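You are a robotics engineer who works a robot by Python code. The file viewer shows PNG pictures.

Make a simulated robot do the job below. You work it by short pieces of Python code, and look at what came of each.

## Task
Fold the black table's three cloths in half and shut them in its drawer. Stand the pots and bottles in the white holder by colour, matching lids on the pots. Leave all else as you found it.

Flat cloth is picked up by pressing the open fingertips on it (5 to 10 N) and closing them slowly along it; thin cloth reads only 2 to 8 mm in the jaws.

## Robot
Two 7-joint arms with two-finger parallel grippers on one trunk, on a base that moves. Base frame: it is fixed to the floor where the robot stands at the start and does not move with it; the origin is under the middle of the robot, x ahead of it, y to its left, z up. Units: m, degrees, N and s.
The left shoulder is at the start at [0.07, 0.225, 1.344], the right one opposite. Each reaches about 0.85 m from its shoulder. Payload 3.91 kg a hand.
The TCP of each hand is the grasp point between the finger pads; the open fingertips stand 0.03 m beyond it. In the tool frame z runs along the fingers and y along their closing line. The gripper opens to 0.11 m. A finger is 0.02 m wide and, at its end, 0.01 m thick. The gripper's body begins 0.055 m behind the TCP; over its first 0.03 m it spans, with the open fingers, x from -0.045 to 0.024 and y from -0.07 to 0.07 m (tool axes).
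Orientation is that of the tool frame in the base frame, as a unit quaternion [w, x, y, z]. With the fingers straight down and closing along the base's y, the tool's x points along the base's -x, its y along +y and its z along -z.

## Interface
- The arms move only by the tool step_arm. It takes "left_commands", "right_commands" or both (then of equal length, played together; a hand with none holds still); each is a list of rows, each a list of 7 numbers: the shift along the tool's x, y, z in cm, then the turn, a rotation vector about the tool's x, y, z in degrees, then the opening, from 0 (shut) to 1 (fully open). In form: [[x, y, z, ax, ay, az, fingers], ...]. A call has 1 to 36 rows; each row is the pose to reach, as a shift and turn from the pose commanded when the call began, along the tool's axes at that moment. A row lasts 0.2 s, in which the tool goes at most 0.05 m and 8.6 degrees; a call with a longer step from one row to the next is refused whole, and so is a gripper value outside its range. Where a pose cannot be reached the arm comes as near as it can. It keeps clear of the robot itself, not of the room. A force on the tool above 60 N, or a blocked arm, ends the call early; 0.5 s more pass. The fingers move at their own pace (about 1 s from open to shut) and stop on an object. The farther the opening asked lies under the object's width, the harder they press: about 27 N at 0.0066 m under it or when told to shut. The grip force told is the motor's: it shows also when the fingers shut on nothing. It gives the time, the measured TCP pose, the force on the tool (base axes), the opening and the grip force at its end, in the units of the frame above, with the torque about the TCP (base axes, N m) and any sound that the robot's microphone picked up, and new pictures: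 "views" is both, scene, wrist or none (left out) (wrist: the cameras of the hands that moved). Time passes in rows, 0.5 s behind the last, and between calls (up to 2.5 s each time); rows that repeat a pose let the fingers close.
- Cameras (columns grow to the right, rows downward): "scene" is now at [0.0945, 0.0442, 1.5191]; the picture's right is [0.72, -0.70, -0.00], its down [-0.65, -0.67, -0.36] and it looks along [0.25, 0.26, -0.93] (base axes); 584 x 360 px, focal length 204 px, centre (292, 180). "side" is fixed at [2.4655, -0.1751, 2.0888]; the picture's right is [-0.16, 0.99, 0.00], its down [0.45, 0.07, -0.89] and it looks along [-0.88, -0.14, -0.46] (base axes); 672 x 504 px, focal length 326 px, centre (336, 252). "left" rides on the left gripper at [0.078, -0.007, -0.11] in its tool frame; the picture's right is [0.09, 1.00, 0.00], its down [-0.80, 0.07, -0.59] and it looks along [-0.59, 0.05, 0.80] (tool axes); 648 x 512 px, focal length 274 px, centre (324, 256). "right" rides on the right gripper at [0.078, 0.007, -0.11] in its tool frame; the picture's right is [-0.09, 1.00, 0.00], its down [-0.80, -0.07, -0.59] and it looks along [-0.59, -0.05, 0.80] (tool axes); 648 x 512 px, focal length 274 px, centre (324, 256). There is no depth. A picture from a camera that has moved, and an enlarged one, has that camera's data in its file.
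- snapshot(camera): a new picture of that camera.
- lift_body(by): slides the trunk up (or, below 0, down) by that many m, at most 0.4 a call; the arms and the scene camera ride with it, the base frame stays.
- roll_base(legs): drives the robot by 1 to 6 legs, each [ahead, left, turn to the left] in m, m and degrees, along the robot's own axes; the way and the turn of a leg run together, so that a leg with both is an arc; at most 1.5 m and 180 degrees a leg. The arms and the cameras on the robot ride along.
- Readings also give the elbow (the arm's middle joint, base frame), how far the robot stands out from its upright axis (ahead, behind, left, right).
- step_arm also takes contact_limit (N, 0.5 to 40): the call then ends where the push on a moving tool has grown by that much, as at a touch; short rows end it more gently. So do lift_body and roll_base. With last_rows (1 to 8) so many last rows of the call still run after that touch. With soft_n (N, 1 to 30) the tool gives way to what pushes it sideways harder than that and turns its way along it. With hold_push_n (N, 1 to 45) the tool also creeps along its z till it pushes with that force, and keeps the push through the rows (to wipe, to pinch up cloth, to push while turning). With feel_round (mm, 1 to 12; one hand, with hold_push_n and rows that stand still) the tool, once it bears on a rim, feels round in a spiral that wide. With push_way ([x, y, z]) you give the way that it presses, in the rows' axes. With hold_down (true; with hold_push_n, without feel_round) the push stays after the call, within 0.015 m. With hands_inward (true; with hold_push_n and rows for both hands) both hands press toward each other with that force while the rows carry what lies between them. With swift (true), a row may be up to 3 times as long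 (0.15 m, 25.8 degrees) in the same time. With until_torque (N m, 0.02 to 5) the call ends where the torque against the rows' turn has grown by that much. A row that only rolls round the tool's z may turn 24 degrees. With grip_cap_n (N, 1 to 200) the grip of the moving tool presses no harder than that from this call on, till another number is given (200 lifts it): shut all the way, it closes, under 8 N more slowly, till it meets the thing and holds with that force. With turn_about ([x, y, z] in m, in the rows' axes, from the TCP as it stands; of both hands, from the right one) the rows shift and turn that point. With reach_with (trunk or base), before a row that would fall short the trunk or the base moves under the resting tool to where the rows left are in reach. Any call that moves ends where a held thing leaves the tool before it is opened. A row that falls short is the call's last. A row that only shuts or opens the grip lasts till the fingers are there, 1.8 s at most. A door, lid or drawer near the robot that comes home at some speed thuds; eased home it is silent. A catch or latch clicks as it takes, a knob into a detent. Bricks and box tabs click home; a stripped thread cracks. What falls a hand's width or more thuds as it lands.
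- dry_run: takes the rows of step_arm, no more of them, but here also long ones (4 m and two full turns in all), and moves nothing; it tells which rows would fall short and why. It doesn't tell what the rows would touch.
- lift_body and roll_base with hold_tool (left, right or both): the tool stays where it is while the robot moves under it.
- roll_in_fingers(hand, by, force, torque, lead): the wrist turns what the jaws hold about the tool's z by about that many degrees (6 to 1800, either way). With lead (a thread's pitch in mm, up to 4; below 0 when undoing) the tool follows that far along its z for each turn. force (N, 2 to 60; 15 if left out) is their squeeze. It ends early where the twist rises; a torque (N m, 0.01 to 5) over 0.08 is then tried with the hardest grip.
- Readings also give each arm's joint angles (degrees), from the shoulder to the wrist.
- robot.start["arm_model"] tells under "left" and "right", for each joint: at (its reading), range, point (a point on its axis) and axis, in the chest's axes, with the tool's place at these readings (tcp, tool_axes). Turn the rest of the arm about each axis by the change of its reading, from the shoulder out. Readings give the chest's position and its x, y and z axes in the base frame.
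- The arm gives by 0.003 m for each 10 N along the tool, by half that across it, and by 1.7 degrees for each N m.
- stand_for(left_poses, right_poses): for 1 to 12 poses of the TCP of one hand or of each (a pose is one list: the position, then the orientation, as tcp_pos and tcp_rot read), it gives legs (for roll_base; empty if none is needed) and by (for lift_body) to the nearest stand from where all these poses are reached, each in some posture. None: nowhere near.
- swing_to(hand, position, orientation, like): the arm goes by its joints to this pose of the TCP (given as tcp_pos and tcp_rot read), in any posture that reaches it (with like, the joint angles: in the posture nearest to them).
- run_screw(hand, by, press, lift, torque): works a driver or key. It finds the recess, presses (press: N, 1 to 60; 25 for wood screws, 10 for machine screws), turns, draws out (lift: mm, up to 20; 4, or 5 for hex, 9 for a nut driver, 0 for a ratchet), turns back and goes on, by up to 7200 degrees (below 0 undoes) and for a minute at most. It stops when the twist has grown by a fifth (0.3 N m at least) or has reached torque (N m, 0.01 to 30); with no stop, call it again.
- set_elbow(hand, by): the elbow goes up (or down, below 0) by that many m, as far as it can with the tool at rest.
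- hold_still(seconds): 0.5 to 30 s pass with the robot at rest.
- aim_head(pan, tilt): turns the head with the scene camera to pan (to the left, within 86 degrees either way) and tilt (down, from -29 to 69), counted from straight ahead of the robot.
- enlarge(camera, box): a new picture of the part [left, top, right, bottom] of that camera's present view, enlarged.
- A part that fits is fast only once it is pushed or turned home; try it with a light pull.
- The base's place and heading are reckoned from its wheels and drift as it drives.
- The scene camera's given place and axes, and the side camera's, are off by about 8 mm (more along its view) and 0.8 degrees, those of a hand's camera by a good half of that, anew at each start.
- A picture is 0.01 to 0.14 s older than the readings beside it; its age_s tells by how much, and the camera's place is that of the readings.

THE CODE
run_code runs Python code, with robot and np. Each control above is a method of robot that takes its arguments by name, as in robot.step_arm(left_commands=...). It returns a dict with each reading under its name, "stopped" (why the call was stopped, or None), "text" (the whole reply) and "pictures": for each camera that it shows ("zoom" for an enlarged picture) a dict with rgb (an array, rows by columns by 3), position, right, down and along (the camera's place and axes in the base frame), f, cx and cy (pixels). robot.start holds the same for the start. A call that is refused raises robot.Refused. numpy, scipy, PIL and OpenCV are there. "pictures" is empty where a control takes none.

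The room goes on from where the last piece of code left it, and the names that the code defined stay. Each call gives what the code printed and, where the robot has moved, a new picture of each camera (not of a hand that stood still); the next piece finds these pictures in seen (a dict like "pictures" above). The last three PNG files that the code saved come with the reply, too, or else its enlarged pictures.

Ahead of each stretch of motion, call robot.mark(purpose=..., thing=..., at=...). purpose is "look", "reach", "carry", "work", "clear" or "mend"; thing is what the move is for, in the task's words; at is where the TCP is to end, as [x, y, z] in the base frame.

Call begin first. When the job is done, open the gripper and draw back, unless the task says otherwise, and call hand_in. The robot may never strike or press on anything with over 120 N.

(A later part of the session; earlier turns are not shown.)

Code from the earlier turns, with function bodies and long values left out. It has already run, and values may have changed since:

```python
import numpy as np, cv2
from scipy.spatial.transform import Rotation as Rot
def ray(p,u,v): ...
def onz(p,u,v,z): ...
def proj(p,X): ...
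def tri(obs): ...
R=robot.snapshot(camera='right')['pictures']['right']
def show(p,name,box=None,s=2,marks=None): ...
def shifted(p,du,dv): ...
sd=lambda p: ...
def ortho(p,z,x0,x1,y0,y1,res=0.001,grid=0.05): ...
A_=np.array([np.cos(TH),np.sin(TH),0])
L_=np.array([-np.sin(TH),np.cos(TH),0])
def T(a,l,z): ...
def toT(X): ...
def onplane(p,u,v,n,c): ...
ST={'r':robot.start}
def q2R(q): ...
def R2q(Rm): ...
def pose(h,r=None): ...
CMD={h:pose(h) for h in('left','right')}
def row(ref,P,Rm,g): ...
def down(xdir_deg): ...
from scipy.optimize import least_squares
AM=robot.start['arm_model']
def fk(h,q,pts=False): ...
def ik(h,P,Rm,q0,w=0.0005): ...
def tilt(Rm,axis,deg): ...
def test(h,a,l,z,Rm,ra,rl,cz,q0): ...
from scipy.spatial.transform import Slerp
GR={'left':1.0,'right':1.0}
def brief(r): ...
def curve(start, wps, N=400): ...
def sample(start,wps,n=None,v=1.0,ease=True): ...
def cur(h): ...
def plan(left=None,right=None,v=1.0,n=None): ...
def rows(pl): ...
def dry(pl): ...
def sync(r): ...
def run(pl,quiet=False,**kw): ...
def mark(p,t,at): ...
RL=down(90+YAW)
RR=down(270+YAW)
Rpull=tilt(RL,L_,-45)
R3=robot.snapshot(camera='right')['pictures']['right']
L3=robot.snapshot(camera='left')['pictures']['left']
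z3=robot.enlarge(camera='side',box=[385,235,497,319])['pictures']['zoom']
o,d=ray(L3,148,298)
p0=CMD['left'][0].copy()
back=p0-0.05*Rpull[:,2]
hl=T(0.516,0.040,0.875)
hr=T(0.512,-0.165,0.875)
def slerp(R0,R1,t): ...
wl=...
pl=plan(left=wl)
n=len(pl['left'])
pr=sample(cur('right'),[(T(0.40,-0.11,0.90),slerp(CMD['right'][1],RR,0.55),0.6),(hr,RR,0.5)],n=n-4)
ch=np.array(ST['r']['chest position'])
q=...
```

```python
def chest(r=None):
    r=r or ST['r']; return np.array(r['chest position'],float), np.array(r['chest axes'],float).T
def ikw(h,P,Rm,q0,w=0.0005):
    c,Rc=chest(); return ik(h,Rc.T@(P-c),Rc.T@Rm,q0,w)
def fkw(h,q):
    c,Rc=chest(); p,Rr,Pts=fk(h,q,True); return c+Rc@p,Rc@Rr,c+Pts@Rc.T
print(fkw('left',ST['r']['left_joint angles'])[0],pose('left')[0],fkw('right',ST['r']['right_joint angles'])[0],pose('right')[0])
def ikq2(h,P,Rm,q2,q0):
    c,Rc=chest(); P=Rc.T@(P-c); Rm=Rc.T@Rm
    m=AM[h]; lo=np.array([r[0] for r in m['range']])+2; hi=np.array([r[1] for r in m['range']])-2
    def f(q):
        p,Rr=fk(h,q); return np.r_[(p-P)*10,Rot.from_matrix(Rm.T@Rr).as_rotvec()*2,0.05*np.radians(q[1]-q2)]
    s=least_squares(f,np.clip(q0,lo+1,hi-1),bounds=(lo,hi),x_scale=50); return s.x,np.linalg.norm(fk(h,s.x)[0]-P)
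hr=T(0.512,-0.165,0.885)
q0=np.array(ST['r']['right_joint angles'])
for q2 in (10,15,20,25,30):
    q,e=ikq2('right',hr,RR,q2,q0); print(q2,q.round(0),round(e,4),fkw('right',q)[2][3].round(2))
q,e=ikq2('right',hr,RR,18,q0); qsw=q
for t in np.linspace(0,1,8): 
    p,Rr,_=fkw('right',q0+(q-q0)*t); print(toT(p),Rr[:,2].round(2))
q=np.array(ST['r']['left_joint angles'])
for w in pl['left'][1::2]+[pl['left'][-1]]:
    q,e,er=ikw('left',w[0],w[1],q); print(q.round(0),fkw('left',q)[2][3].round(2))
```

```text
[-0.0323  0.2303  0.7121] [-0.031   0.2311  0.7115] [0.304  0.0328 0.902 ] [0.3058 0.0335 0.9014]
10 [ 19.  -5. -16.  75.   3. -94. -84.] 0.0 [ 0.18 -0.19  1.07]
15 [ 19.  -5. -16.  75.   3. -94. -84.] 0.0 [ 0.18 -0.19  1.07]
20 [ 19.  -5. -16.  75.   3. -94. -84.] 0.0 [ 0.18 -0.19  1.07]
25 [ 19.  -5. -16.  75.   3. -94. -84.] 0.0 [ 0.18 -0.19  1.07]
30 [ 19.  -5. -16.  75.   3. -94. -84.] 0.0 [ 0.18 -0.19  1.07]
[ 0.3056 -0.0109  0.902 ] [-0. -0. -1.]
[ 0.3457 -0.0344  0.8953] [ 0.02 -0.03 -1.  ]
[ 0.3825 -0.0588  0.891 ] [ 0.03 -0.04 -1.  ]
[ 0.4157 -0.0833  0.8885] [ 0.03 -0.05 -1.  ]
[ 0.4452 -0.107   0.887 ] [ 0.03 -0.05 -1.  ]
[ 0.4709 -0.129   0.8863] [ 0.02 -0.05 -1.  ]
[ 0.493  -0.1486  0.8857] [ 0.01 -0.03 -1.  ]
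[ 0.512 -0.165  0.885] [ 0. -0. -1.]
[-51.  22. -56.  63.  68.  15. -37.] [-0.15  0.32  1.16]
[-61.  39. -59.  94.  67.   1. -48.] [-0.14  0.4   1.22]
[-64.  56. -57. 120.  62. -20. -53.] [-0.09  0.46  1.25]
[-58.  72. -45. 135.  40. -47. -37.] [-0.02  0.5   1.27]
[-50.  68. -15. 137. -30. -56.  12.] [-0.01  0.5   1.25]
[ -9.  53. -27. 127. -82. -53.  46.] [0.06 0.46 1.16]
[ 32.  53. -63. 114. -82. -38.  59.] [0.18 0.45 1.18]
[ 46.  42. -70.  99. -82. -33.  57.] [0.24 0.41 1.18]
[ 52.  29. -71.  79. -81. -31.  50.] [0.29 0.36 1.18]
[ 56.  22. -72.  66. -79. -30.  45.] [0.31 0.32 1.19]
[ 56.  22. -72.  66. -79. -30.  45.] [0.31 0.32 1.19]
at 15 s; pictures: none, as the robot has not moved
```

```python
def ikq(h,P,Rm,j,val,q0):
    c,Rc=chest(); P=Rc.T@(P-c); Rm=Rc.T@Rm
    m=AM[h]; lo=np.array([r[0] for r in m['range']])+2; hi=np.array([r[1] for r in m['range']])-2
    idx=[i for i in range(7) if i!=j]
    def full(x): q=np.zeros(7); q[idx]=x; q[j]=val; return q
    def f(x):
        p,Rr=fk(h,full(x)); return np.r_[(p-P)*10,Rot.from_matrix(Rm.T@Rr).as_rotvec()*2]
    s=least_squares(f,np.clip(q0,lo+1,hi-1)[idx],bounds=(lo[idx],hi[idx]),x_scale=50); return full(s.x),np.linalg.norm(s.fun)
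hl=T(0.516,0.040,0.885)
for h,P,Rm in(('right',hr,RR),('left',hl,RL)):
    q=np.array([25,0,-20,70,-40,-80,-30.])
    for q2 in (-10,-5,0,5,10,15,20,25):
        q,e=ikq(h,P,Rm,1,q2,q); print(h,q.round(0),round(e,4),fkw(h,q)[2][3].round(2))
```

```text
right [  27.  -10.    3.   63.  -70. -100.  -27.] 0.1789 [ 0.22 -0.17  1.09]
right [ 27.  -5.  -5.  63. -65. -92. -27.] 0.0 [ 0.22 -0.2   1.09]
right [ 35.   0. -14.  55. -82. -82.  -4.] 0.0189 [ 0.26 -0.22  1.11]
right [ 38.   5. -26.  55. -82. -70.   2.] 0.0812 [ 0.27 -0.24  1.12]
right [ 46.  10. -45.  53. -82. -53.  12.] 0.09 [ 0.29 -0.26  1.15]
right [ 58.  15. -71.  57. -80. -31.  25.] 0.0 [ 0.32 -0.28  1.19]
right [ 66.  20. -87.  65. -72. -18.  33.] 0.1121 [ 0.33 -0.31  1.23]
right [ 65.  25. -88.  72. -69. -18.  34.] 0.2599 [ 0.32 -0.33  1.23]
left [  24.  -10.    7.   68.  -82. -102.   -3.] 0.0708 [0.21 0.18 1.08]
left [ 24.  -5.  -0.  67. -82. -95.   2.] 0.0331 [0.21 0.2  1.08]
left [ 26.   0.  -8.  66. -82. -87.   7.] 0.1176 [0.22 0.22 1.08]
left [ 27.   5. -16.  67. -82. -79.  13.] 0.1796 [0.22 0.25 1.09]
left [ 31.  10. -25.  67. -82. -70.  19.] 0.2147 [0.24 0.27 1.1 ]
left [ 38.  15. -39.  65. -82. -57.  28.] 0.2096 [0.26 0.29 1.12]
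left [ 55.  20. -69.  64. -82. -33.  44.] 0.0524 [0.31 0.31 1.18]
left [ 65.  25. -88.  72. -73. -19.  52.] 0.0581 [0.32 0.33 1.23]
at 15 s; pictures: none, as the robot has not moved
```

```python
def manifold(h,P,Rm,seeds=None):
    out=[]
    for s in seeds or ([25,0,-10,70,0,-90,-60.],[55,25,-70,70,0,-30,0.],[10,25,-40,90,0,-60,-30.]):
        for q5 in range(-75,76,15):
            q0=np.array(s,float); q0[4]=q5
            q,e=ikq(h,P,Rm,4,q5,q0)
            if e<2e-3 and not any(np.abs(q-o).max()<2 for o in out): out.append(q)
    return sorted(out,key=lambda q:q[4])
for h,P,Rm in(('right',hr,RR),('left',hl,RL),('right',T(0.2,-0.006,0.72),RR),('left',T(0.2,0.194,0.72),RL)):
    print(h,toT(P))
    for q in manifold(h,P,Rm): print('  ',q.round(0),fkw(h,q)[2][3].round(2))
```

```text
right [ 0.512 -0.165  0.885]
   [ 31.  -4.  -7.  59. -75. -89. -15.] [ 0.24 -0.2   1.1 ]
   [ 65.  16. -86.  59. -75. -19.  31.] [ 0.34 -0.29  1.22]
   [ 26.  -5.  -5.  65. -60. -93. -31.] [ 0.22 -0.2   1.08]
   [  81.   13. -117.   65.  -60.    4.   47.] [ 0.36 -0.27  1.29]
   [ 23.  -6.  -7.  69. -45. -94. -45.] [ 0.2  -0.19  1.08]
   [  91.    6. -137.   69.  -45.   16.   61.] [ 0.37 -0.24  1.34]
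   [ 21.  -6.  -9.  72. -30. -94. -58.] [ 0.19 -0.19  1.07]
   [ 19.  -6. -12.  74. -15. -94. -70.] [ 0.19 -0.19  1.07]
   [ 19.  -5. -15.  75.   0. -94. -82.] [ 0.18 -0.19  1.07]
   [ 19.  -6. -18.  74.  15. -94. -94.] [ 0.19 -0.19  1.07]
   [  21.   -6.  -21.   72.   30.  -94. -106.] [ 0.19 -0.19  1.07]
   [  22.   -7.  -23.   69.   45.  -94. -119.] [ 0.2  -0.18  1.08]
   [  25.   -9.  -24.   65.   60.  -93. -133.] [ 0.21 -0.17  1.08]
   [  28.  -13.  -21.   59.   75.  -89. -149.] [ 0.22 -0.15  1.1 ]
left [0.516 0.04  0.885]
   [ 22.  -7.   2.  70. -75. -97.  -6.] [0.2  0.19 1.08]
   [ 64.  23. -86.  70. -75. -20.  51.] [0.33 0.32 1.22]
   [ 19.  -6.  -0.  74. -60. -97. -20.] [0.18 0.19 1.07]
   [  81.   20. -116.   74.  -60.   -0.   65.] [0.35 0.31 1.29]
   [ 16.  -6.  -3.  78. -45. -97. -32.] [0.17 0.19 1.06]
   [  93.   12. -137.   78.  -45.   11.   77.] [0.37 0.28 1.34]
   [ 14.  -5.  -7.  81. -30. -96. -44.] [0.16 0.2  1.06]
   [ 13.  -4. -10.  82. -15. -96. -56.] [0.16 0.2  1.06]
   [ 13.  -3. -14.  82.   0. -96. -67.] [0.16 0.2  1.06]
   [ 14.  -3. -18.  82.  15. -96. -79.] [0.16 0.2  1.06]
   [ 15.  -2. -21.  81.  30. -96. -91.] [0.16 0.2  1.06]
   [  17.   -3.  -24.   78.   45.  -97. -103.] [0.17 0.2  1.06]
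   [  20.   -3.  -27.   74.   60.  -97. -115.] [0.19 0.2  1.07]
   [  23.   -5.  -28.   70.   75.  -97. -129.] [0.2  0.19 1.08]
right [ 0.2   -0.006  0.72 ]
   [ 20.  15. -85.  80. -45. -60.  28.] [ 0.17 -0.28  1.07]
   [  7.  16. -72.  83. -30. -67.   2.] [ 0.11 -0.29  1.05]
   [ -1.  15. -66.  84. -15. -70. -18.] [ 0.07 -0.28  1.05]
   [ -7.  12. -62.  85.   0. -71. -36.] [ 0.04 -0.27  1.05]
   [-12.   9. -58.  84.  15. -70. -54.] [ 0.02 -0.26  1.05]
   [-17.   4. -53.  83.  30. -67. -74.] [-0.   -0.23  1.05]
   [-23.  -7. -43.  80.  45. -60. -99.] [-0.03 -0.17  1.07]
left [0.2   0.194 0.72 ]
   [-40.  25. -15. 102. -15. -56. -41.] [-0.09  0.35  1.12]
   [-44.   2.  -2. 103.   0. -58. -79.] [-0.13  0.23  1.12]
at 15 s; pictures: none, as the robot has not moved
```

```python
def simq(h,ws,step=2):
    q=np.array(ST['r'][h+'_joint angles'])
    for i,w in enumerate(ws):
        q,e,er=ikw(h,w[0],w[1],q)
        if i%step==0 or i==len(ws)-1: print('  ',h,toT(w[0]).round(3),q.round(0),toT(fkw(h,q)[2][3]).round(2),'ERR' if e>0.002 else '')
    return q
hl=T(0.516,0.040,0.875); hr=T(0.512,-0.165,0.875)
for tl in (10,18):
    wr=[(T(0.42,-0.08,0.885),tilt(slerp(CMD['right'][1],RR,0.25),L_,-tl),0.8),(T(0.48,-0.14,0.88),tilt(slerp(CMD['right'][1],RR,0.7),L_,-tl*0.7),0.6),(hr,RR,0.5)]
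    dry(plan(right=wr))
wl=[(p0-0.04*Rpull[:,2],Rpull,0.3),(T(-0.01,0.24,0.80),slerp(Rpull,RL,0.5),0.4),(T(0.08,0.24,0.825),slerp(Rpull,RL,0.9),0.5),(T(0.25,0.2,0.85),RL,0.5),(T(0.38,0.13,0.878),RL,0.5),(hl,RL,0.5)]
pl=plan(left=wl); dry(pl); simq('left',pl['left'])
q0=simq('left',pl['left'][:6],9)
q1,_=ikq('left',T(0.516,0.040,0.885),RL,4,-30,np.array([14,-5,-7,81,-30,-96,-44.]))
for t in np.linspace(0,1,9): 
    p,Rr,_=fkw('left',q0+(q1-q0)*t); print(toT(p),Rr[:,2].round(2))
```

```text
every row is in reach rows 14
every row is in reach rows 15
every row is in reach rows 20
   left [-0.018  0.234  0.727] [-52.  23. -56.  64.  68.  14. -37.] [-0.1   0.34  1.16] 
   left [-0.021  0.237  0.775] [-59.  37. -59.  90.  63.  -1. -46.] [-0.08  0.41  1.21] 
   left [0.002 0.24  0.807] [-61.  52. -56. 112.  54. -22. -48.] [-0.03  0.46  1.24] 
   left [0.086 0.24  0.826] [-56.  68. -40. 127.  19. -47. -23.] [0.05 0.5  1.26] 
   left [0.165 0.227 0.838] [-48.  66. -24. 129. -23. -53.   4.] [0.06 0.49 1.24] 
   left [0.241 0.203 0.849] [-25.  51. -19. 123. -67. -56.  27.] [0.07 0.45 1.16] 
   left [0.312 0.171 0.866] [  8.  51. -42. 115. -82. -47.  48.] [0.18 0.43 1.15] 
   left [0.381 0.13  0.878] [ 37.  46. -64. 105. -82. -37.  56.] [0.27 0.39 1.17] 
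   left [0.448 0.087 0.878] [ 47.  35. -69.  88. -82. -34.  52.] [0.31 0.34 1.17] 
   left [0.505 0.048 0.876] [ 53.  24. -70.  70. -80. -32.  46.] [0.34 0.28 1.18] 
   left [0.516 0.04  0.875] [ 54.  21. -70.  66. -80. -32.  44.] [0.35 0.27 1.18] 
   left [-0.018  0.234  0.727] [-52.  23. -56.  64.  68.  14. -37.] [-0.1   0.34  1.16] 
   left [0.043 0.24  0.818] [-59.  60. -51. 122.  43. -36. -41.] [0.01 0.48 1.25] 
[0.0431 0.24   0.8179] [ 0.19  0.03 -0.98]
[0.1099 0.2255 0.7805] [ 0.21  0.08 -0.98]
[0.182  0.2113 0.7569] [ 0.21  0.13 -0.97]
[0.2542 0.1956 0.7477] [ 0.19  0.16 -0.97]
[0.3225 0.1764 0.7522] [ 0.16  0.17 -0.97]
[0.3841 0.1518 0.7692] [ 0.12  0.16 -0.98]
[0.4375 0.1207 0.7975] [ 0.08  0.12 -0.99]
[0.4817 0.083  0.8364] [ 0.03  0.06 -1.  ]
[0.516 0.04  0.885] [ 0. -0. -1.]
at 15 s; pictures: scene, side
```

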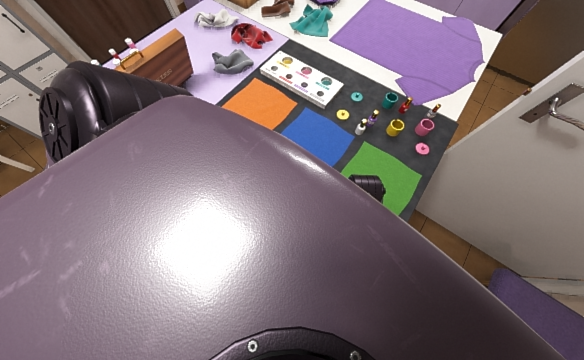

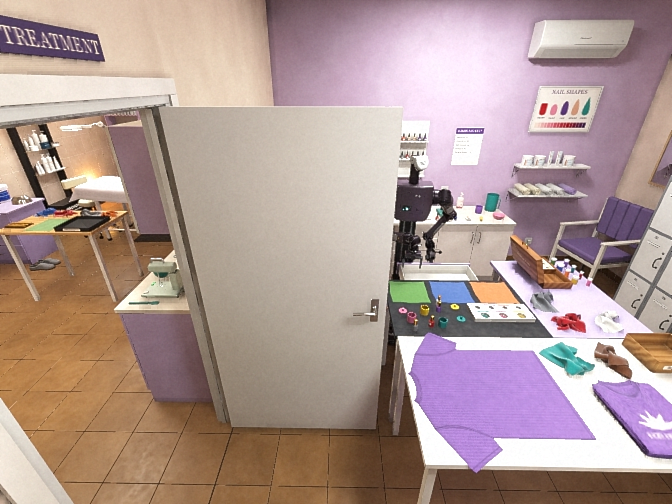

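```python
cands={}
cands['a']=[(p0-0.04*Rpull[:,2],Rpull,0.3),(T(-0.01,0.22,0.81),slerp(Rpull,RL,0.1),0.4),(T(0.1,0.2,0.825),slerp(Rpull,RL,0.2),0.5),(T(0.28,0.19,0.85),slerp(Rpull,RL,0.4),0.5),(T(0.42,0.13,0.878),slerp(Rpull,RL,0.85),0.5),(hl,RL,0.5)]
lean=lambda Rm,d: tilt(Rm,A_,d)
cands['b']=[(p0-0.04*Rpull[:,2],Rpull,0.3),(T(-0.01,0.24,0.81),slerp(Rpull,RL,0.3),0.4),(T(0.1,0.25,0.82),lean(slerp(Rpull,RL,0.7),10),0.5),(T(0.26,0.24,0.85),lean(RL,12),0.5),(T(0.40,0.16,0.878),lean(RL,6),0.5),(hl,RL,0.5)]
cands['c']=[(p0-0.04*Rpull[:,2],Rpull,0.3),(T(-0.01,0.24,0.81),slerp(Rpull,RL,0.1),0.4),(T(0.12,0.25,0.82),lean(slerp(Rpull,RL,0.2),8),0.5),(T(0.28,0.23,0.85),lean(slerp(Rpull,RL,0.45),12),0.5),(T(0.42,0.15,0.878),lean(slerp(Rpull,RL,0.9),6),0.5),(hl,RL,0.5)]
for k,wl in cands.items():
    print(k); pl=plan(left=wl); dry(pl); simq('left',pl['left'],3)
```

```text
a
every row is in reach rows 18
   left [-0.019  0.234  0.726] [-51.  22. -56.  64.  68.  14. -37.] [-0.1   0.34  1.16] 
   left [0.013 0.213 0.816] [-60.  38. -60.  99.  69.   1. -53.] [-0.08  0.41  1.21] 
   left [0.147 0.197 0.831] [-52.  47. -52. 119.  58. -23. -60.] [-0.03  0.44  1.2 ] 
   left [0.271 0.191 0.849] [-40.  52. -37. 125.  32. -49. -48.] [0.02 0.45 1.18] 
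   left [0.388 0.149 0.875] [-22.   8.  -4. 117. -20. -82. -54.] [0.01 0.27 1.06] 
   left [0.486 0.075 0.877] [  5.  -1.  -8.  92. -18. -94. -56.] [0.14 0.2  1.05] 
   left [0.516 0.04  0.875] [ 13.  -4. -10.  80. -16. -94. -55.] [0.19 0.18 1.06] 
b
every row is in reach rows 19
   left [-0.018  0.234  0.725] [-51.  22. -56.  63.  68.  14. -37.] [-0.1   0.34  1.16] 
   left [0.011 0.243 0.814] [-62.  47. -57. 108.  63. -15. -53.] [-0.05  0.45  1.23] 
   left [0.143 0.249 0.826] [-54.  54. -37. 126.  37. -57. -52.] [-0.    0.47  1.22] 
   left [0.262 0.24  0.85 ] [-43.  20.  -6. 124.   4. -84. -68.] [-0.06  0.34  1.12] 
   left [0.369 0.184 0.875] [-20.  10.  -8. 115.   1. -96. -72.] [0.03 0.28 1.06] 
   left [0.461 0.105 0.878] [  0.   3. -12.  97.   1. -98. -71.] [0.12 0.22 1.04] 
   left [0.516 0.04  0.875] [ 13.  -3. -14.  81.   2. -94. -69.] [0.18 0.18 1.06] 
c
every row is in reach rows 20
   left [-0.018  0.234  0.724] [-51.  22. -56.  63.  68.  14. -37.] [-0.1   0.34  1.16] 
   left [0.003 0.242 0.813] [-61.  40. -59.  96.  70.   2. -50.] [-0.08  0.42  1.22] 
   left [0.129 0.25  0.821] [-54.  48. -51. 113.  64. -20. -62.] [-0.03  0.45  1.21] 
   left [0.243 0.237 0.842] [-43.  50. -41. 123.  52. -49. -67.] [0.01 0.45 1.19] 
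   left [0.349 0.201 0.866] [-31.  26. -18. 122.  21. -76. -74.] [-0.    0.35  1.1 ] 
   left [0.441 0.132 0.878] [ -5.   9. -17. 104.  15. -95. -80.] [0.1  0.26 1.05] 
   left [0.508 0.052 0.876] [ 11.  -2. -17.  84.  14. -95. -79.] [0.18 0.19 1.05] 
   left [0.516 0.04  0.875] [ 13.  -3. -17.  81.  14. -94. -79.] [0.19 0.18 1.06]
at 15 s; pictures: scene, side
```

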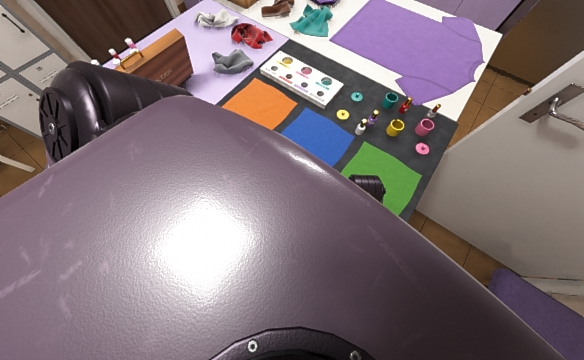

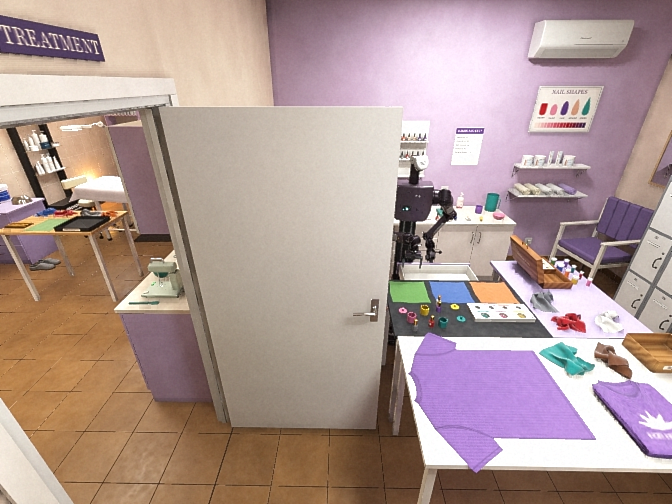

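```python
wl=[(p0-0.04*Rpull[:,2],Rpull,0.3),(T(-0.012,0.24,0.82),slerp(Rpull,RL,0.3),0.4),(T(0.1,0.25,0.835),lean(slerp(Rpull,RL,0.7),10),0.5),(T(0.26,0.24,0.855),lean(RL,12),0.5),(T(0.40,0.16,0.88),lean(RL,6),0.5),(hl,RL,0.5)]
pl=plan(left=wl,n=22); n=22
tl=12
wr=[(T(0.42,-0.08,0.885),tilt(slerp(CMD['right'][1],RR,0.25),L_,-tl),0.8),(T(0.48,-0.14,0.88),tilt(slerp(CMD['right'][1],RR,0.7),L_,-tl*0.7),0.6),(hr,RR,0.5)]
pr=sample(cur('right'),wr,n=18)
pl['left']=[(p0,Rpull,0.3)]+pl['left']
pl['right']=[cur('right')]+pr+[pr[-1]]*4
t=robot.dry_run(**rows(pl))['text']; print(t)
if t.startswith('every'):
    mark('reach','green cloth',T(0.516,0.04,0.833))
    r=run(pl)
```

```text
every row is in reach
stopped: None
left T [0.5124 0.0393 0.8704] F [-2.1, -0.2, -0.6] M [0.0, -0.3, 0.2] w 0.0534 g 0.0 q [13.1, -3.9, -8.6, 80.4, -27.6, -94.7, -45.1]
right T [ 0.5118 -0.1655  0.8751] F [-0.4, 0.6, 0.3] M [0.06, -0.08, 0.03] w 0.0541 g 0.2 q [22.3, -4.8, -7.8, 69.1, -46.9, -92.2, -42.5]
  | left joints allow a turn about the tool's z of: [170.0, -40.0]
  | right joints allow a turn about the tool's z of: [200.0, -170.0]
t 22.1 base [0.001, -0.0006, -0.1] chest z 1.3438
at 22 s; pictures: scene, right, left, side
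```

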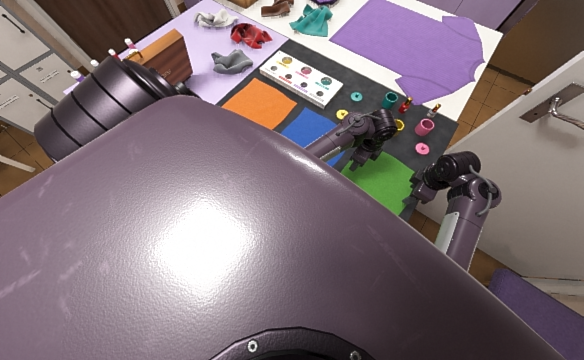

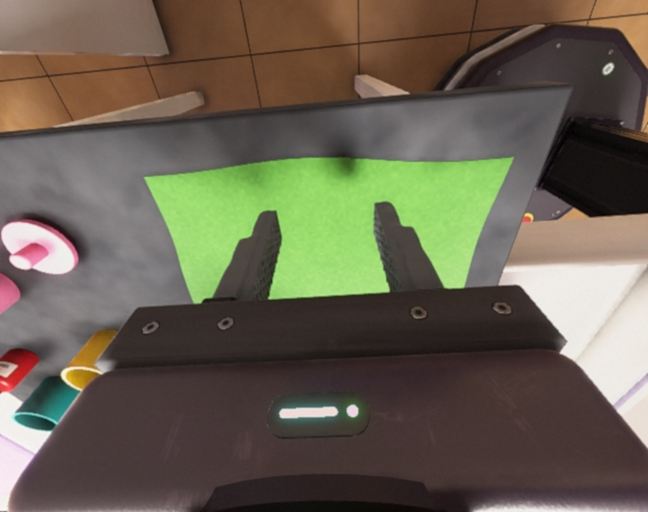

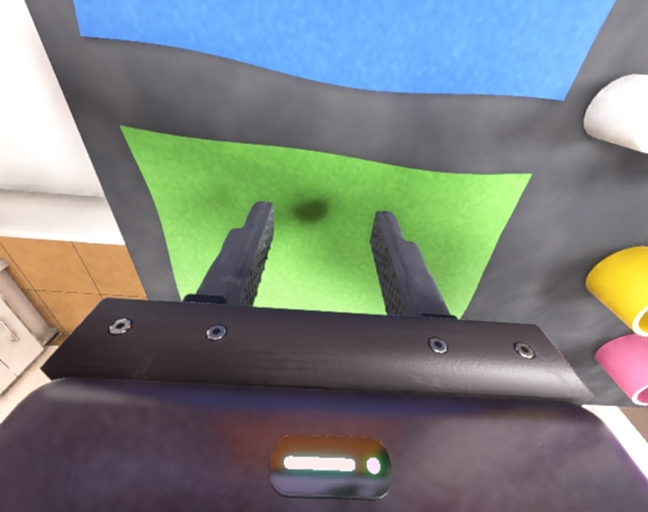

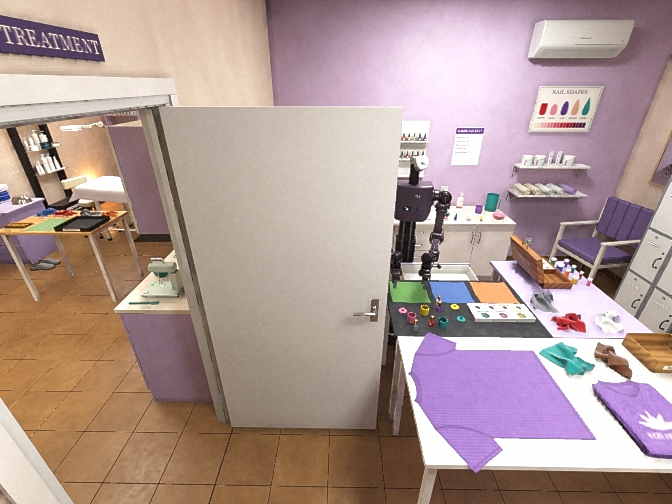

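```python
sync(ST['r'])
def snap(c): return robot.snapshot(camera=c)['pictures'][c]
Lg=snap('left'); Rg=snap('right')
ZT=0.804
for p,pts in((Lg,[(120,125),(532,174),(326,152),(80,37),(564,100)]),(Rg,[(144,178),(514,157),(330,157),(572,87)])):
    for uv in pts: print(uv,toT(onz(p,*uv,ZT)))
print(toT(tri([(Lg,120,125),(R,430,244)])[0]))
print([Rot.from_matrix(CMD[h][1]@Rm.T).as_rotvec(degrees=True) for h,Rm in(('left',RL),('right',RR))])
```

```text
(120, 125) [0.3873 0.0732 0.804 ]
(532, 174) [0.6451 0.0664 0.804 ]
(326, 152) [0.5105 0.0684 0.804 ]
(80, 37) [0.3814 0.1137 0.804 ]
(564, 100) [0.6406 0.1082 0.804 ]
(144, 178) [ 0.6329 -0.1872  0.804 ]
(514, 157) [ 0.387  -0.1797  0.804 ]
(330, 157) [ 0.506  -0.1901  0.804 ]
(572, 87) [ 0.3668 -0.2169  0.804 ]
[0.3882 0.0707 0.804 ]
[array([ 0.3753,  0.4333, -0.0865]), array([-0.1501, -0.1733,  0.0752])]
at 22 s; pictures: none, as the robot has not moved
```

```python
def pinch(pL,pR,name,RLx=None,RRx=None,g0=0.5,F=7):
    RLx=RL if RLx is None else RLx; RRx=RR if RRx is None else RRx
    mark('reach',name,pL)
    r=run(plan(left=[(pL,RLx,g0)],right=[(pR,RRx,g0)],v=0.4),quiet=True)
    print('down',r['stopped'],toT(r['left_tcp_pos']),toT(r['right_tcp_pos']),r['left_contact_force'],r['right_contact_force'])
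    if r['stopped']: return r
    gs=[g0]*5+list(np.linspace(g0,0.1,9)[1:])+[0.0,0.0]
    mark('work',name,pL)
    pl={h:[(CMD[h][0],CMD[h][1],float(g)) for g in gs] for h in('left','right')}
    return run(pl,hold_push_n=F)
r=pinch(T(0.517,0.042,0.839),T(0.512,-0.164,0.839),'green cloth')
```

```text
down None [0.5167 0.0419 0.8393] [ 0.5116 -0.1627  0.8397] [-0.5, 0.3, 1.4] [-0.3, 0.9, -0.4]
stopped: stopped in row 8 (right hand): the held thing left the tool; the commanded pose is now the measured one
left T [0.5176 0.0416 0.832 ] F [0.1, 0.2, 2.2] M [-0.09, -0.11, 0.13] w 0.0363 g 0.7 q [14.6, -1.5, -11.0, 73.0, -26.3, -87.3, -44.5]
right T [ 0.5124 -0.163   0.8314] F [-0.9, 1.6, 2.6] M [-0.06, 0.12, 0.02] w 0.0368 g 0.0 q [24.5, -1.4, -14.1, 60.4, -42.9, -82.9, -42.3]
  | left joints allow a turn about the tool's z of: [250.0, -140.0]
  | right joints allow a turn about the tool's z of: [130.0, -230.0]
  | stopped in row 8 (right hand): the held thing left the tool; the commanded pose is now the measured one
t 26.7 base [0.001, -0.0006, -0.1] chest z 1.3437
at 27 s; pictures: scene, right, left, side
```

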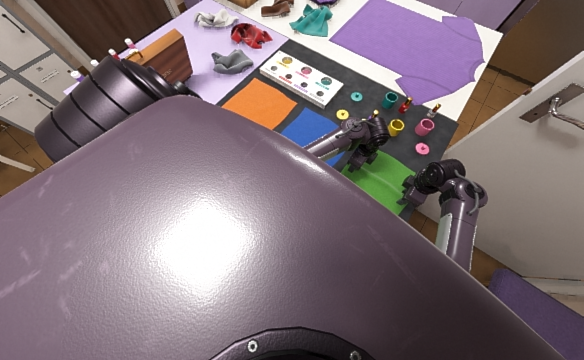

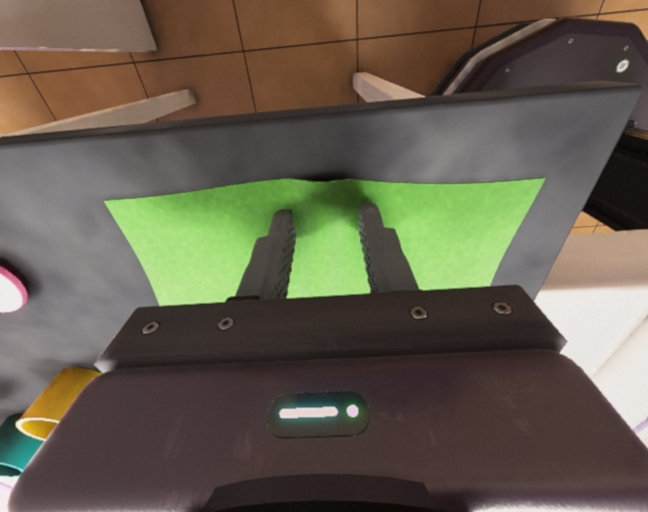

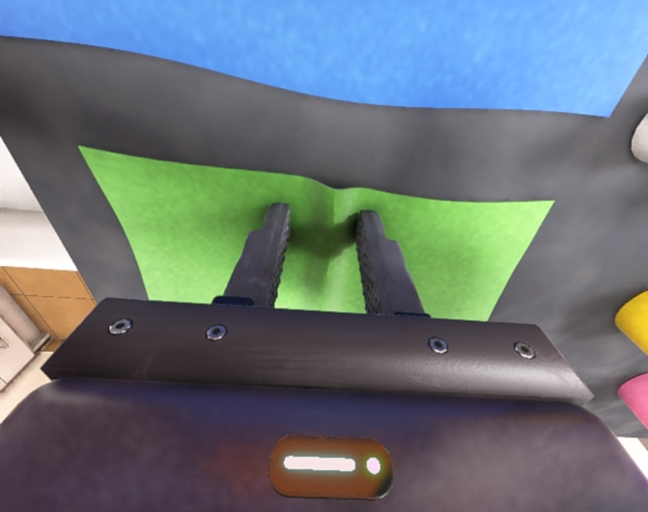

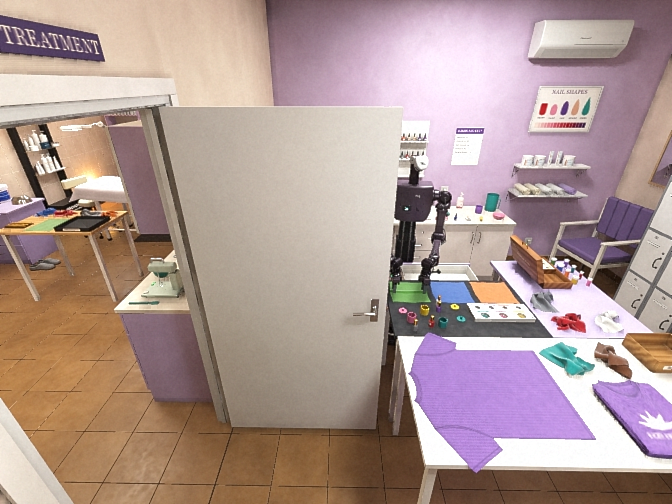

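```python
gs=[0.33]*3+[0.28,0.23,0.18,0.13,0.0,0.0]
pl={h:[(CMD[h][0],CMD[h][1],float(g)) for g in gs] for h in('left','right')}
r=run(pl,hold_push_n=7)
```

```text
stopped: None
left T [0.5178 0.0413 0.8317] F [-0.5, 0.0, 6.4] M [0.11, -0.04, 0.07] w 0.0039 g 3.4 q [14.8, -1.3, -11.4, 72.7, -26.2, -87.0, -44.2]
right T [ 0.5122 -0.1626  0.8312] F [-0.2, 0.1, 6.2] M [-0.08, 0.16, -0.04] w 0.0025 g 26.9 q [24.6, -1.2, -14.8, 60.3, -42.4, -82.7, -41.9]
  | left joints allow a turn about the tool's z of: [250.0, -140.0]
  | right joints allow a turn about the tool's z of: [120.0, -230.0]
t 35.5 base [0.001, -0.0006, -0.1] chest z 1.3439
at 36 s; pictures: scene, right, left, side
```

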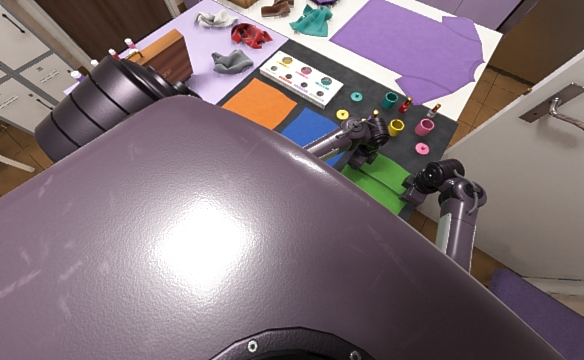

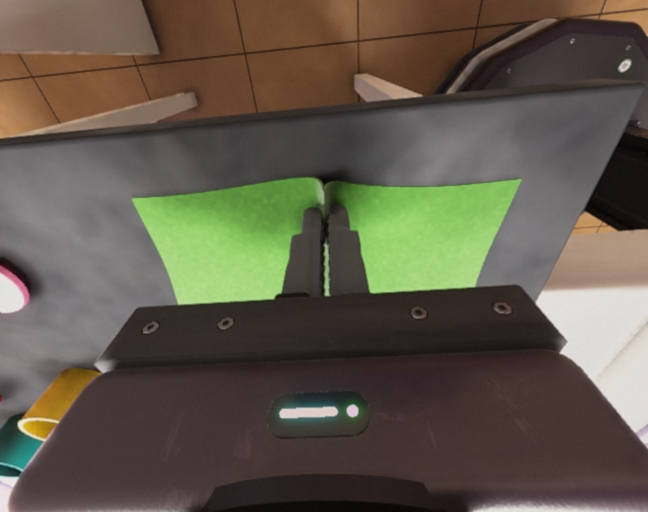

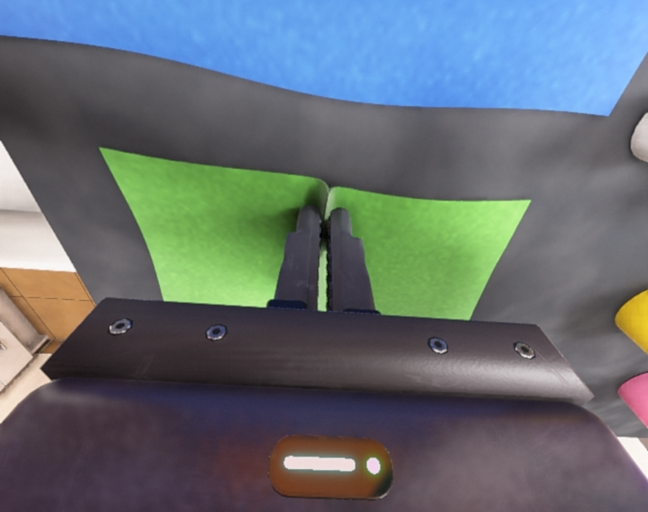

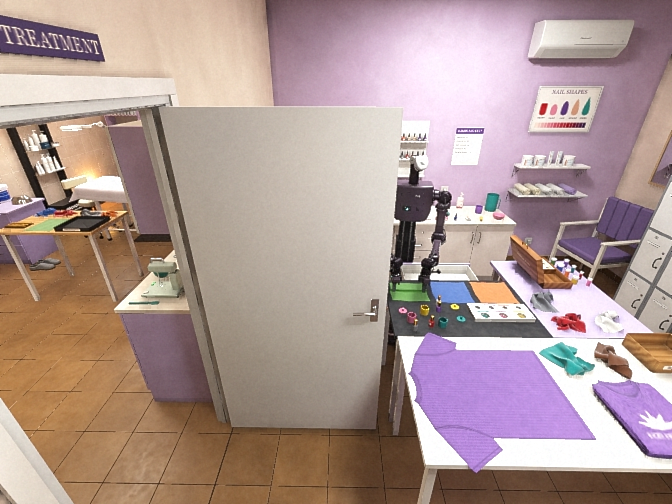

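```python
def two(a,l,z,sep=0.204,Rl=None,Rr=None,g=0.0,da=0.0):
    return (T(a+da,l+sep/2,z),RL if Rl is None else Rl,g),(T(a-da,l-sep/2,z),RR if Rr is None else Rr,g)
def plan2(ws,v=1.0,n=None): return plan(left=[w[0] for w in ws],right=[w[1] for w in ws],v=v,n=n)
full=plan2([two(0.515,-0.06,0.955),two(0.33,0.0,0.955),two(0.30,0.094,0.93),two(0.325,0.094,0.83),two(0.2,0.094,0.73)])
dry(full); simq('left',full['left'],3); simq('right',full['right'],3)
mark('work','green cloth',T(0.517,0.042,0.955))
pl=plan2([two(0.515,-0.0607,0.955,da=0.002)],v=0.4)
for h in pl: pl[h]=[(CMD[h][0],CMD[h][1],0.0)]+pl[h]
r=run(pl)
```

```text
every row is in reach rows 21
   left [0.518 0.041 0.859] [ 14.  -3.  -9.  77. -27. -92. -45.] [0.19 0.18 1.06] 
   left [0.515 0.042 0.955] [  15.  -10.   -3.   91.  -28. -108.  -49.] [0.19 0.15 1.06] 
   left [0.422 0.063 0.955] [  -3.  -10.   -5.  111.  -30. -111.  -49.] [0.1  0.16 1.05] 
   left [0.324 0.113 0.954] [ -25.   -9.   -2.  130.  -33. -108.  -52.] [-0.01  0.18  1.07] 
   left [0.302 0.196 0.919] [-32. -15.  15. 131. -33. -98. -70.] [-0.05  0.16  1.09] 
   left [0.323 0.196 0.816] [-29.  -0.   8. 111. -28. -82. -62.] [-0.02  0.23  1.07] 
   left [0.247 0.196 0.747] [-39.  10.  -2. 106. -16. -65. -59.] [-0.06  0.29  1.1 ] 
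   left [0.2   0.196 0.73 ] [-44.  14.  -7. 105.  -9. -59. -59.] [-0.08  0.31  1.12] 
   right [ 0.513 -0.163  0.858] [ 24.  -3. -11.  64. -45. -88. -42.] [ 0.18 -0.23  1.08] 
   right [ 0.515 -0.162  0.955] [  23.  -13.    1.   78.  -47. -107.  -48.] [ 0.18 -0.18  1.08] 
   right [ 0.423 -0.141  0.955] [   5.  -17.   -3.  100.  -48. -113.  -48.] [ 0.09 -0.15  1.06] 
   right [ 0.324 -0.092  0.954] [ -14.  -13.  -17.  116.  -46. -113.  -41.] [-0.   -0.15  1.06] 
   right [ 0.302 -0.008  0.92 ] [ -10.   -7.  -33.  106.  -45. -107.  -23.] [ 0.01 -0.18  1.05] 
   right [ 0.323 -0.008  0.816] [  2.   2. -41.  87. -40. -86. -17.] [ 0.06 -0.23  1.04] 
   right [ 0.247 -0.008  0.747] [  2.  12. -58.  85. -29. -74. -12.] [ 0.05 -0.28  1.05] 
   right [ 0.2   -0.008  0.73 ] [  1.  16. -67.  86. -22. -71.  -9.] [ 0.04 -0.3   1.05] 
stopped: None
left T [0.5168 0.0421 0.952 ] F [-0.3, -1.6, 0.0] M [0.07, -0.16, -0.02] w 0.0023 g 26.8 q [14.0, -8.8, -4.8, 91.5, -24.7, -107.3, -51.3]
right T [ 0.513  -0.1635  0.9513] F [0.3, 2.3, 0.0] M [-0.06, 0.13, 0.0] w 0.0025 g 26.7 q [19.7, -8.3, -9.9, 83.7, -16.4, -105.3, -70.6]
  | left joints allow a turn about the tool's z of: [0.0, -20.0]
  | right joints allow a turn about the tool's z of: [50.0, -10.0]
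t 39.0 base [0.001, -0.0006, -0.1] chest z 1.3439
at 39 s; pictures: scene, right, left, side
```

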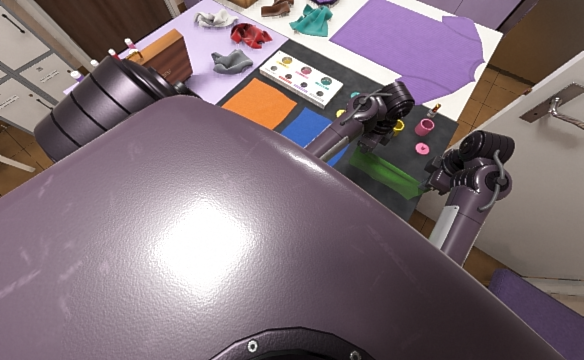

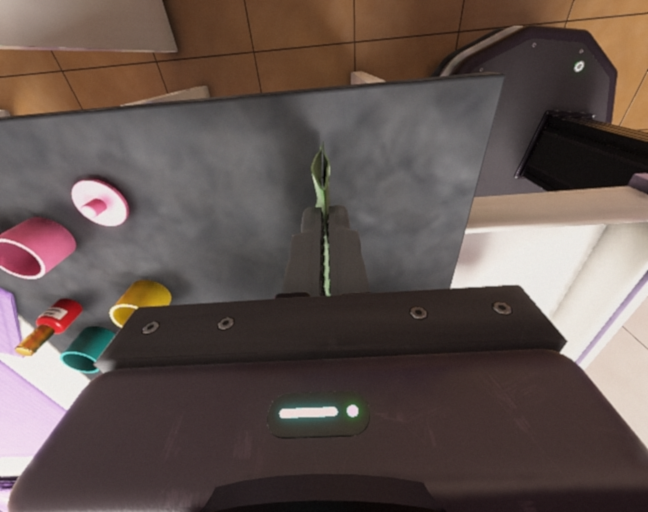

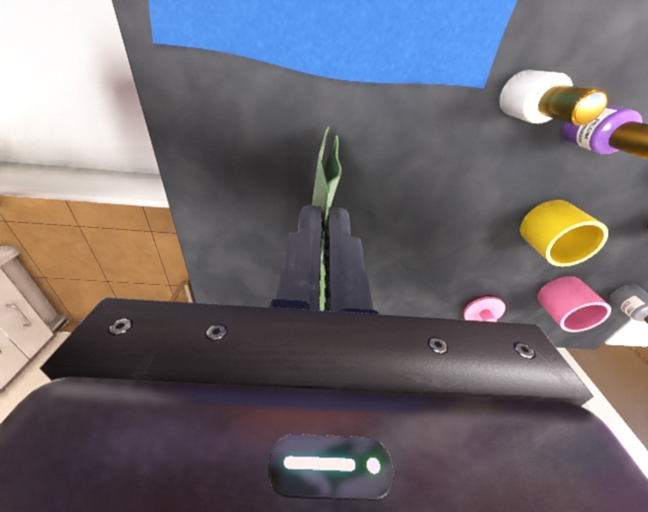

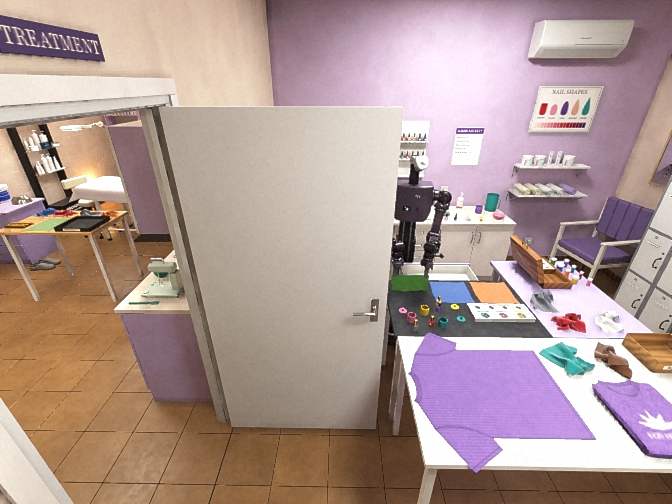

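```python
sync(ST['r'])
z=robot.enlarge(camera='side',box=[380,245,452,299])['pictures']['zoom']
def mk(a,l,z,t=0,g=0.0,sep=0.203):
    # a,z: fingertip place; t: fingers point away from the robot by t degrees
    Rl=tilt(RL,L_,-t); Rr=tilt(RR,L_,-t)
    return (T(a,l+sep/2,z)-0.03*Rl[:,2],Rl,g),(T(a,l-sep/2,z)-0.03*Rr[:,2],Rr,g)
ZF=0.685
marks=[proj(sd(z),T(0.515,-0.06,zz)) for zz in (0.80,0.82,0.84,0.922)]
show(z,'D.png',None,1,marks)
lc=0.10
ws=[mk(0.42,-0.01,0.925,8),mk(0.338,lc-0.015,0.915,12),mk(0.338,lc,0.84,14),mk(0.330,lc,0.79,16),mk(0.285,lc,0.752,22),mk(0.243,lc,0.718,27),mk(0.218,lc,0.701,30)]
full=plan2(ws,v=0.6); dry(full); simq('left',full['left'],3); simq('right',full['right'],3)
```

```text
every row is in reach rows 24
   left [0.504 0.046 0.953] [  11.   -8.   -5.   95.  -25. -107.  -51.] [0.17 0.16 1.06] 
   left [0.441 0.075 0.955] [  -4.   -5.   -6.  112.  -28. -105.  -50.] [0.1  0.18 1.04] 
   left [0.384 0.119 0.954] [-19.  -3.  -2. 126. -30. -99. -51.] [0.02 0.21 1.05] 
   left [0.336 0.177 0.947] [-34.  -6.   8. 136. -32. -90. -60.] [-0.05  0.2   1.09] 
   left [0.331 0.199 0.903] [-38.   1.   9. 130. -30. -78. -58.] [-0.06  0.24  1.1 ] 
   left [0.325 0.202 0.829] [-40.  17.  -2. 119. -12. -62. -57.] [-0.05  0.32  1.11] 
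   left [0.277 0.202 0.783] [-47.  22. -13. 113.   9. -44. -64.] [-0.07  0.35  1.14] 
   left [0.223 0.202 0.74 ] [-51.  20. -18. 104.  19. -26. -67.] [-0.09  0.34  1.15] 
   left [0.203 0.202 0.727] [-52.  19. -20. 100.  22. -19. -68.] [-0.09  0.33  1.15] 
   right [ 0.501 -0.159  0.952] [  17.   -8.  -11.   87.  -16. -105.  -70.] [ 0.15 -0.2   1.07] 
   right [ 0.439 -0.128  0.955] [   4.   -4.  -19.  103.  -17. -103.  -63.] [ 0.09 -0.21  1.05] 
   right [ 0.383 -0.082  0.954] [  -2.    2.  -31.  112.  -16. -101.  -52.] [ 0.04 -0.24  1.04] 
   right [ 0.336 -0.025  0.947] [ -1.   8. -47. 114. -14. -99. -37.] [ 0.04 -0.26  1.04] 
   right [ 0.331 -0.004  0.902] [  4.  12. -55. 107. -12. -91. -29.] [ 0.06 -0.28  1.05] 
   right [ 0.325 -0.001  0.828] [ 10.  16. -67.  97.  -7. -78. -23.] [ 0.09 -0.31  1.06] 
   right [ 0.277 -0.001  0.782] [ 19.  20. -92.  94.  11. -71. -16.] [ 0.12 -0.33  1.07] 
   right [ 0.223 -0.002  0.74 ] [  24.   16. -115.   87.   30.  -67.  -11.] [ 0.14 -0.31  1.07] 
   right [ 0.203 -0.002  0.727] [  25.   13. -123.   83.   37.  -67.  -10.] [ 0.14 -0.3   1.07]
at 40 s; pictures: scene, side, D.png
```

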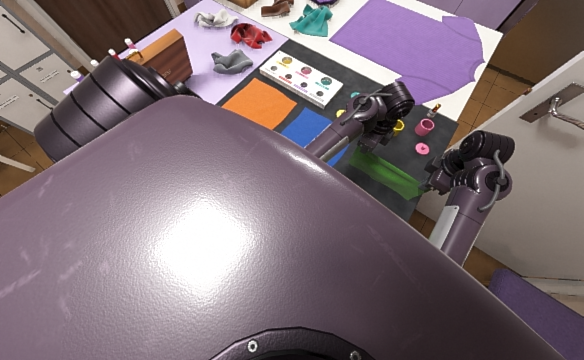

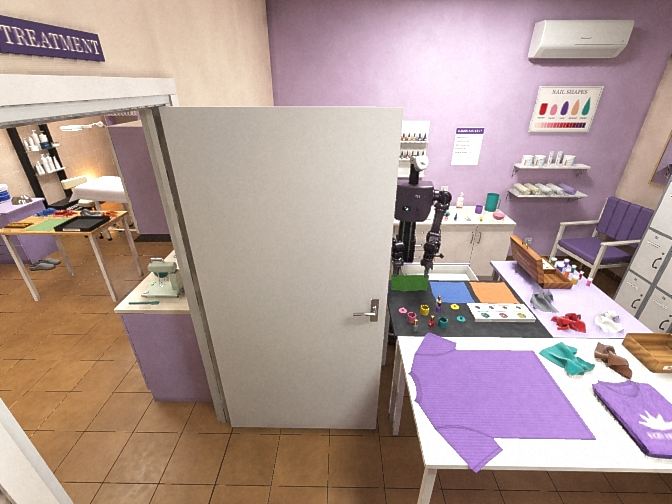

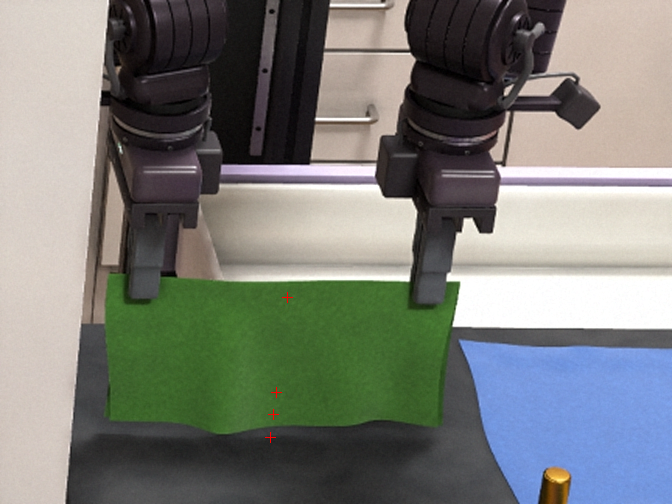

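```python
ws=[mk(0.42,-0.01,0.925,8),mk(0.338,lc-0.015,0.915,12),mk(0.338,lc,0.845,14),mk(0.330,lc,0.80,16),mk(0.285,lc,0.758,22),mk(0.242,lc,0.721,27),mk(0.215,lc,0.701,30)]
full=plan2(ws,n=30)
t=robot.dry_run(**rows(full))['text']; print(t)
if t.startswith('every'):
    mark('carry','green cloth',ws[-1][0][0])
    r=run(full)
```

```text
every row is in reach
stopped: None
left T [0.199  0.2005 0.7277] F [-0.2, -0.5, 0.2] M [0.1, 0.03, 0.26] w 0.0023 g 27.0 q [-49.5, 25.3, -26.6, 100.4, 27.0, -21.1, -62.8]
right T [ 0.2001 -0.0001  0.7268] F [-1.1, 1.4, 0.5] M [0.14, -0.05, -0.17] w 0.0023 g 26.7 q [25.3, 12.4, -123.6, 83.0, 35.9, -67.7, -8.0]
  | left joints allow a turn about the tool's z of: [170.0, -130.0]
  | right joints allow a turn about the tool's z of: [260.0, -270.0]
t 47.4 base [0.001, -0.0006, -0.1] chest z 1.3437
at 47 s; pictures: scene, right, left, side
```

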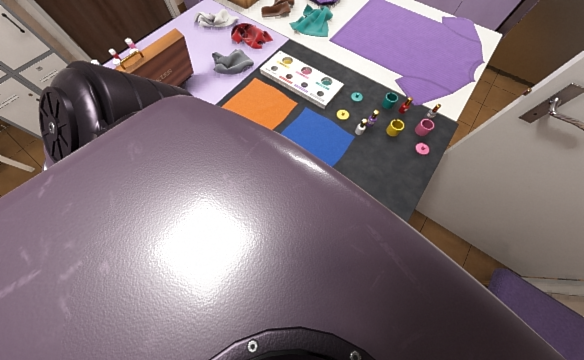

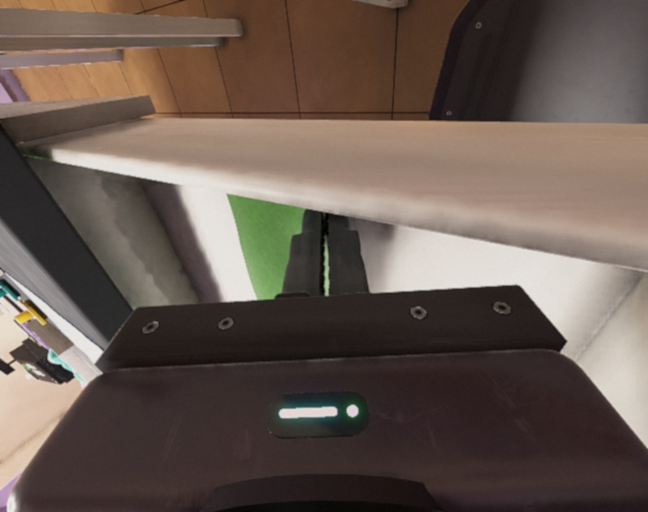

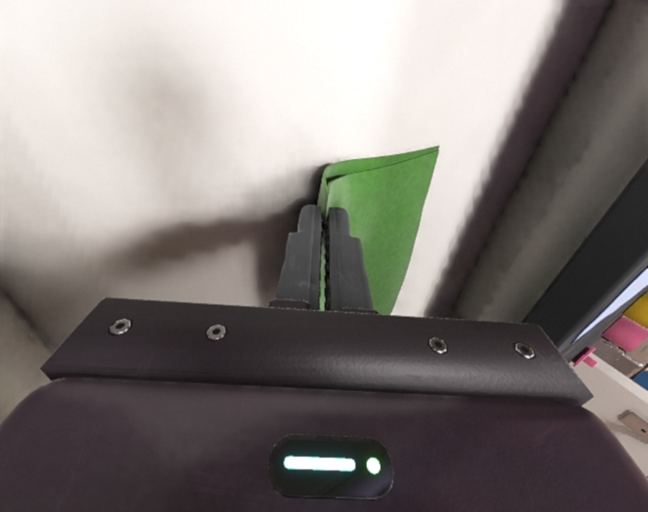

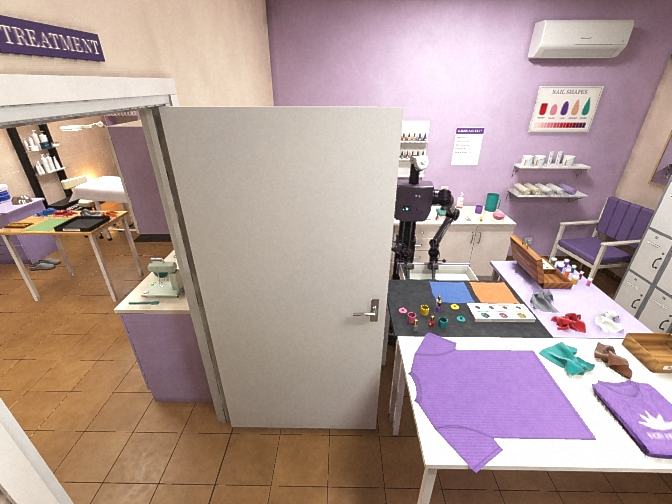

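```python
ws=[mk(0.196,lc,0.716,30,0.17),mk(0.19,lc,0.76,22,0.25),mk(0.24,lc+0.01,0.83,8,0.4)]
mark('clear','green cloth',ws[-1][0][0])
GR['left']=GR['right']=0.17
pl=plan2(ws,v=0.6)
for h in pl: pl[h]=[(CMD[h][0],CMD[h][1],0.17)]+pl[h]
t=robot.dry_run(**rows(pl))['text']; print(t)
if t.startswith('every'): r=run(pl)
```

```text
every row is in reach
stopped: None
left T [0.2363 0.2112 0.8602] F [-1.4, -0.6, 0.3] M [-0.04, -0.2, 0.04] w 0.0423 g 0.1 q [-54.1, 17.8, 3.5, 130.6, -25.6, -66.0, -43.9]
right T [0.2364 0.0091 0.8592] F [-1.5, 1.3, 0.2] M [-0.06, -0.22, -0.14] w 0.0423 g 0.1 q [1.9, 18.1, -72.3, 108.8, 11.3, -88.6, -36.2]
  | left joints allow a turn about the tool's z of: [200.0, -90.0]
  | right joints allow a turn about the tool's z of: [260.0, -210.0]
t 50.2 base [0.001, -0.0006, -0.1] chest z 1.3439
at 50 s; pictures: scene, right, left, side
```

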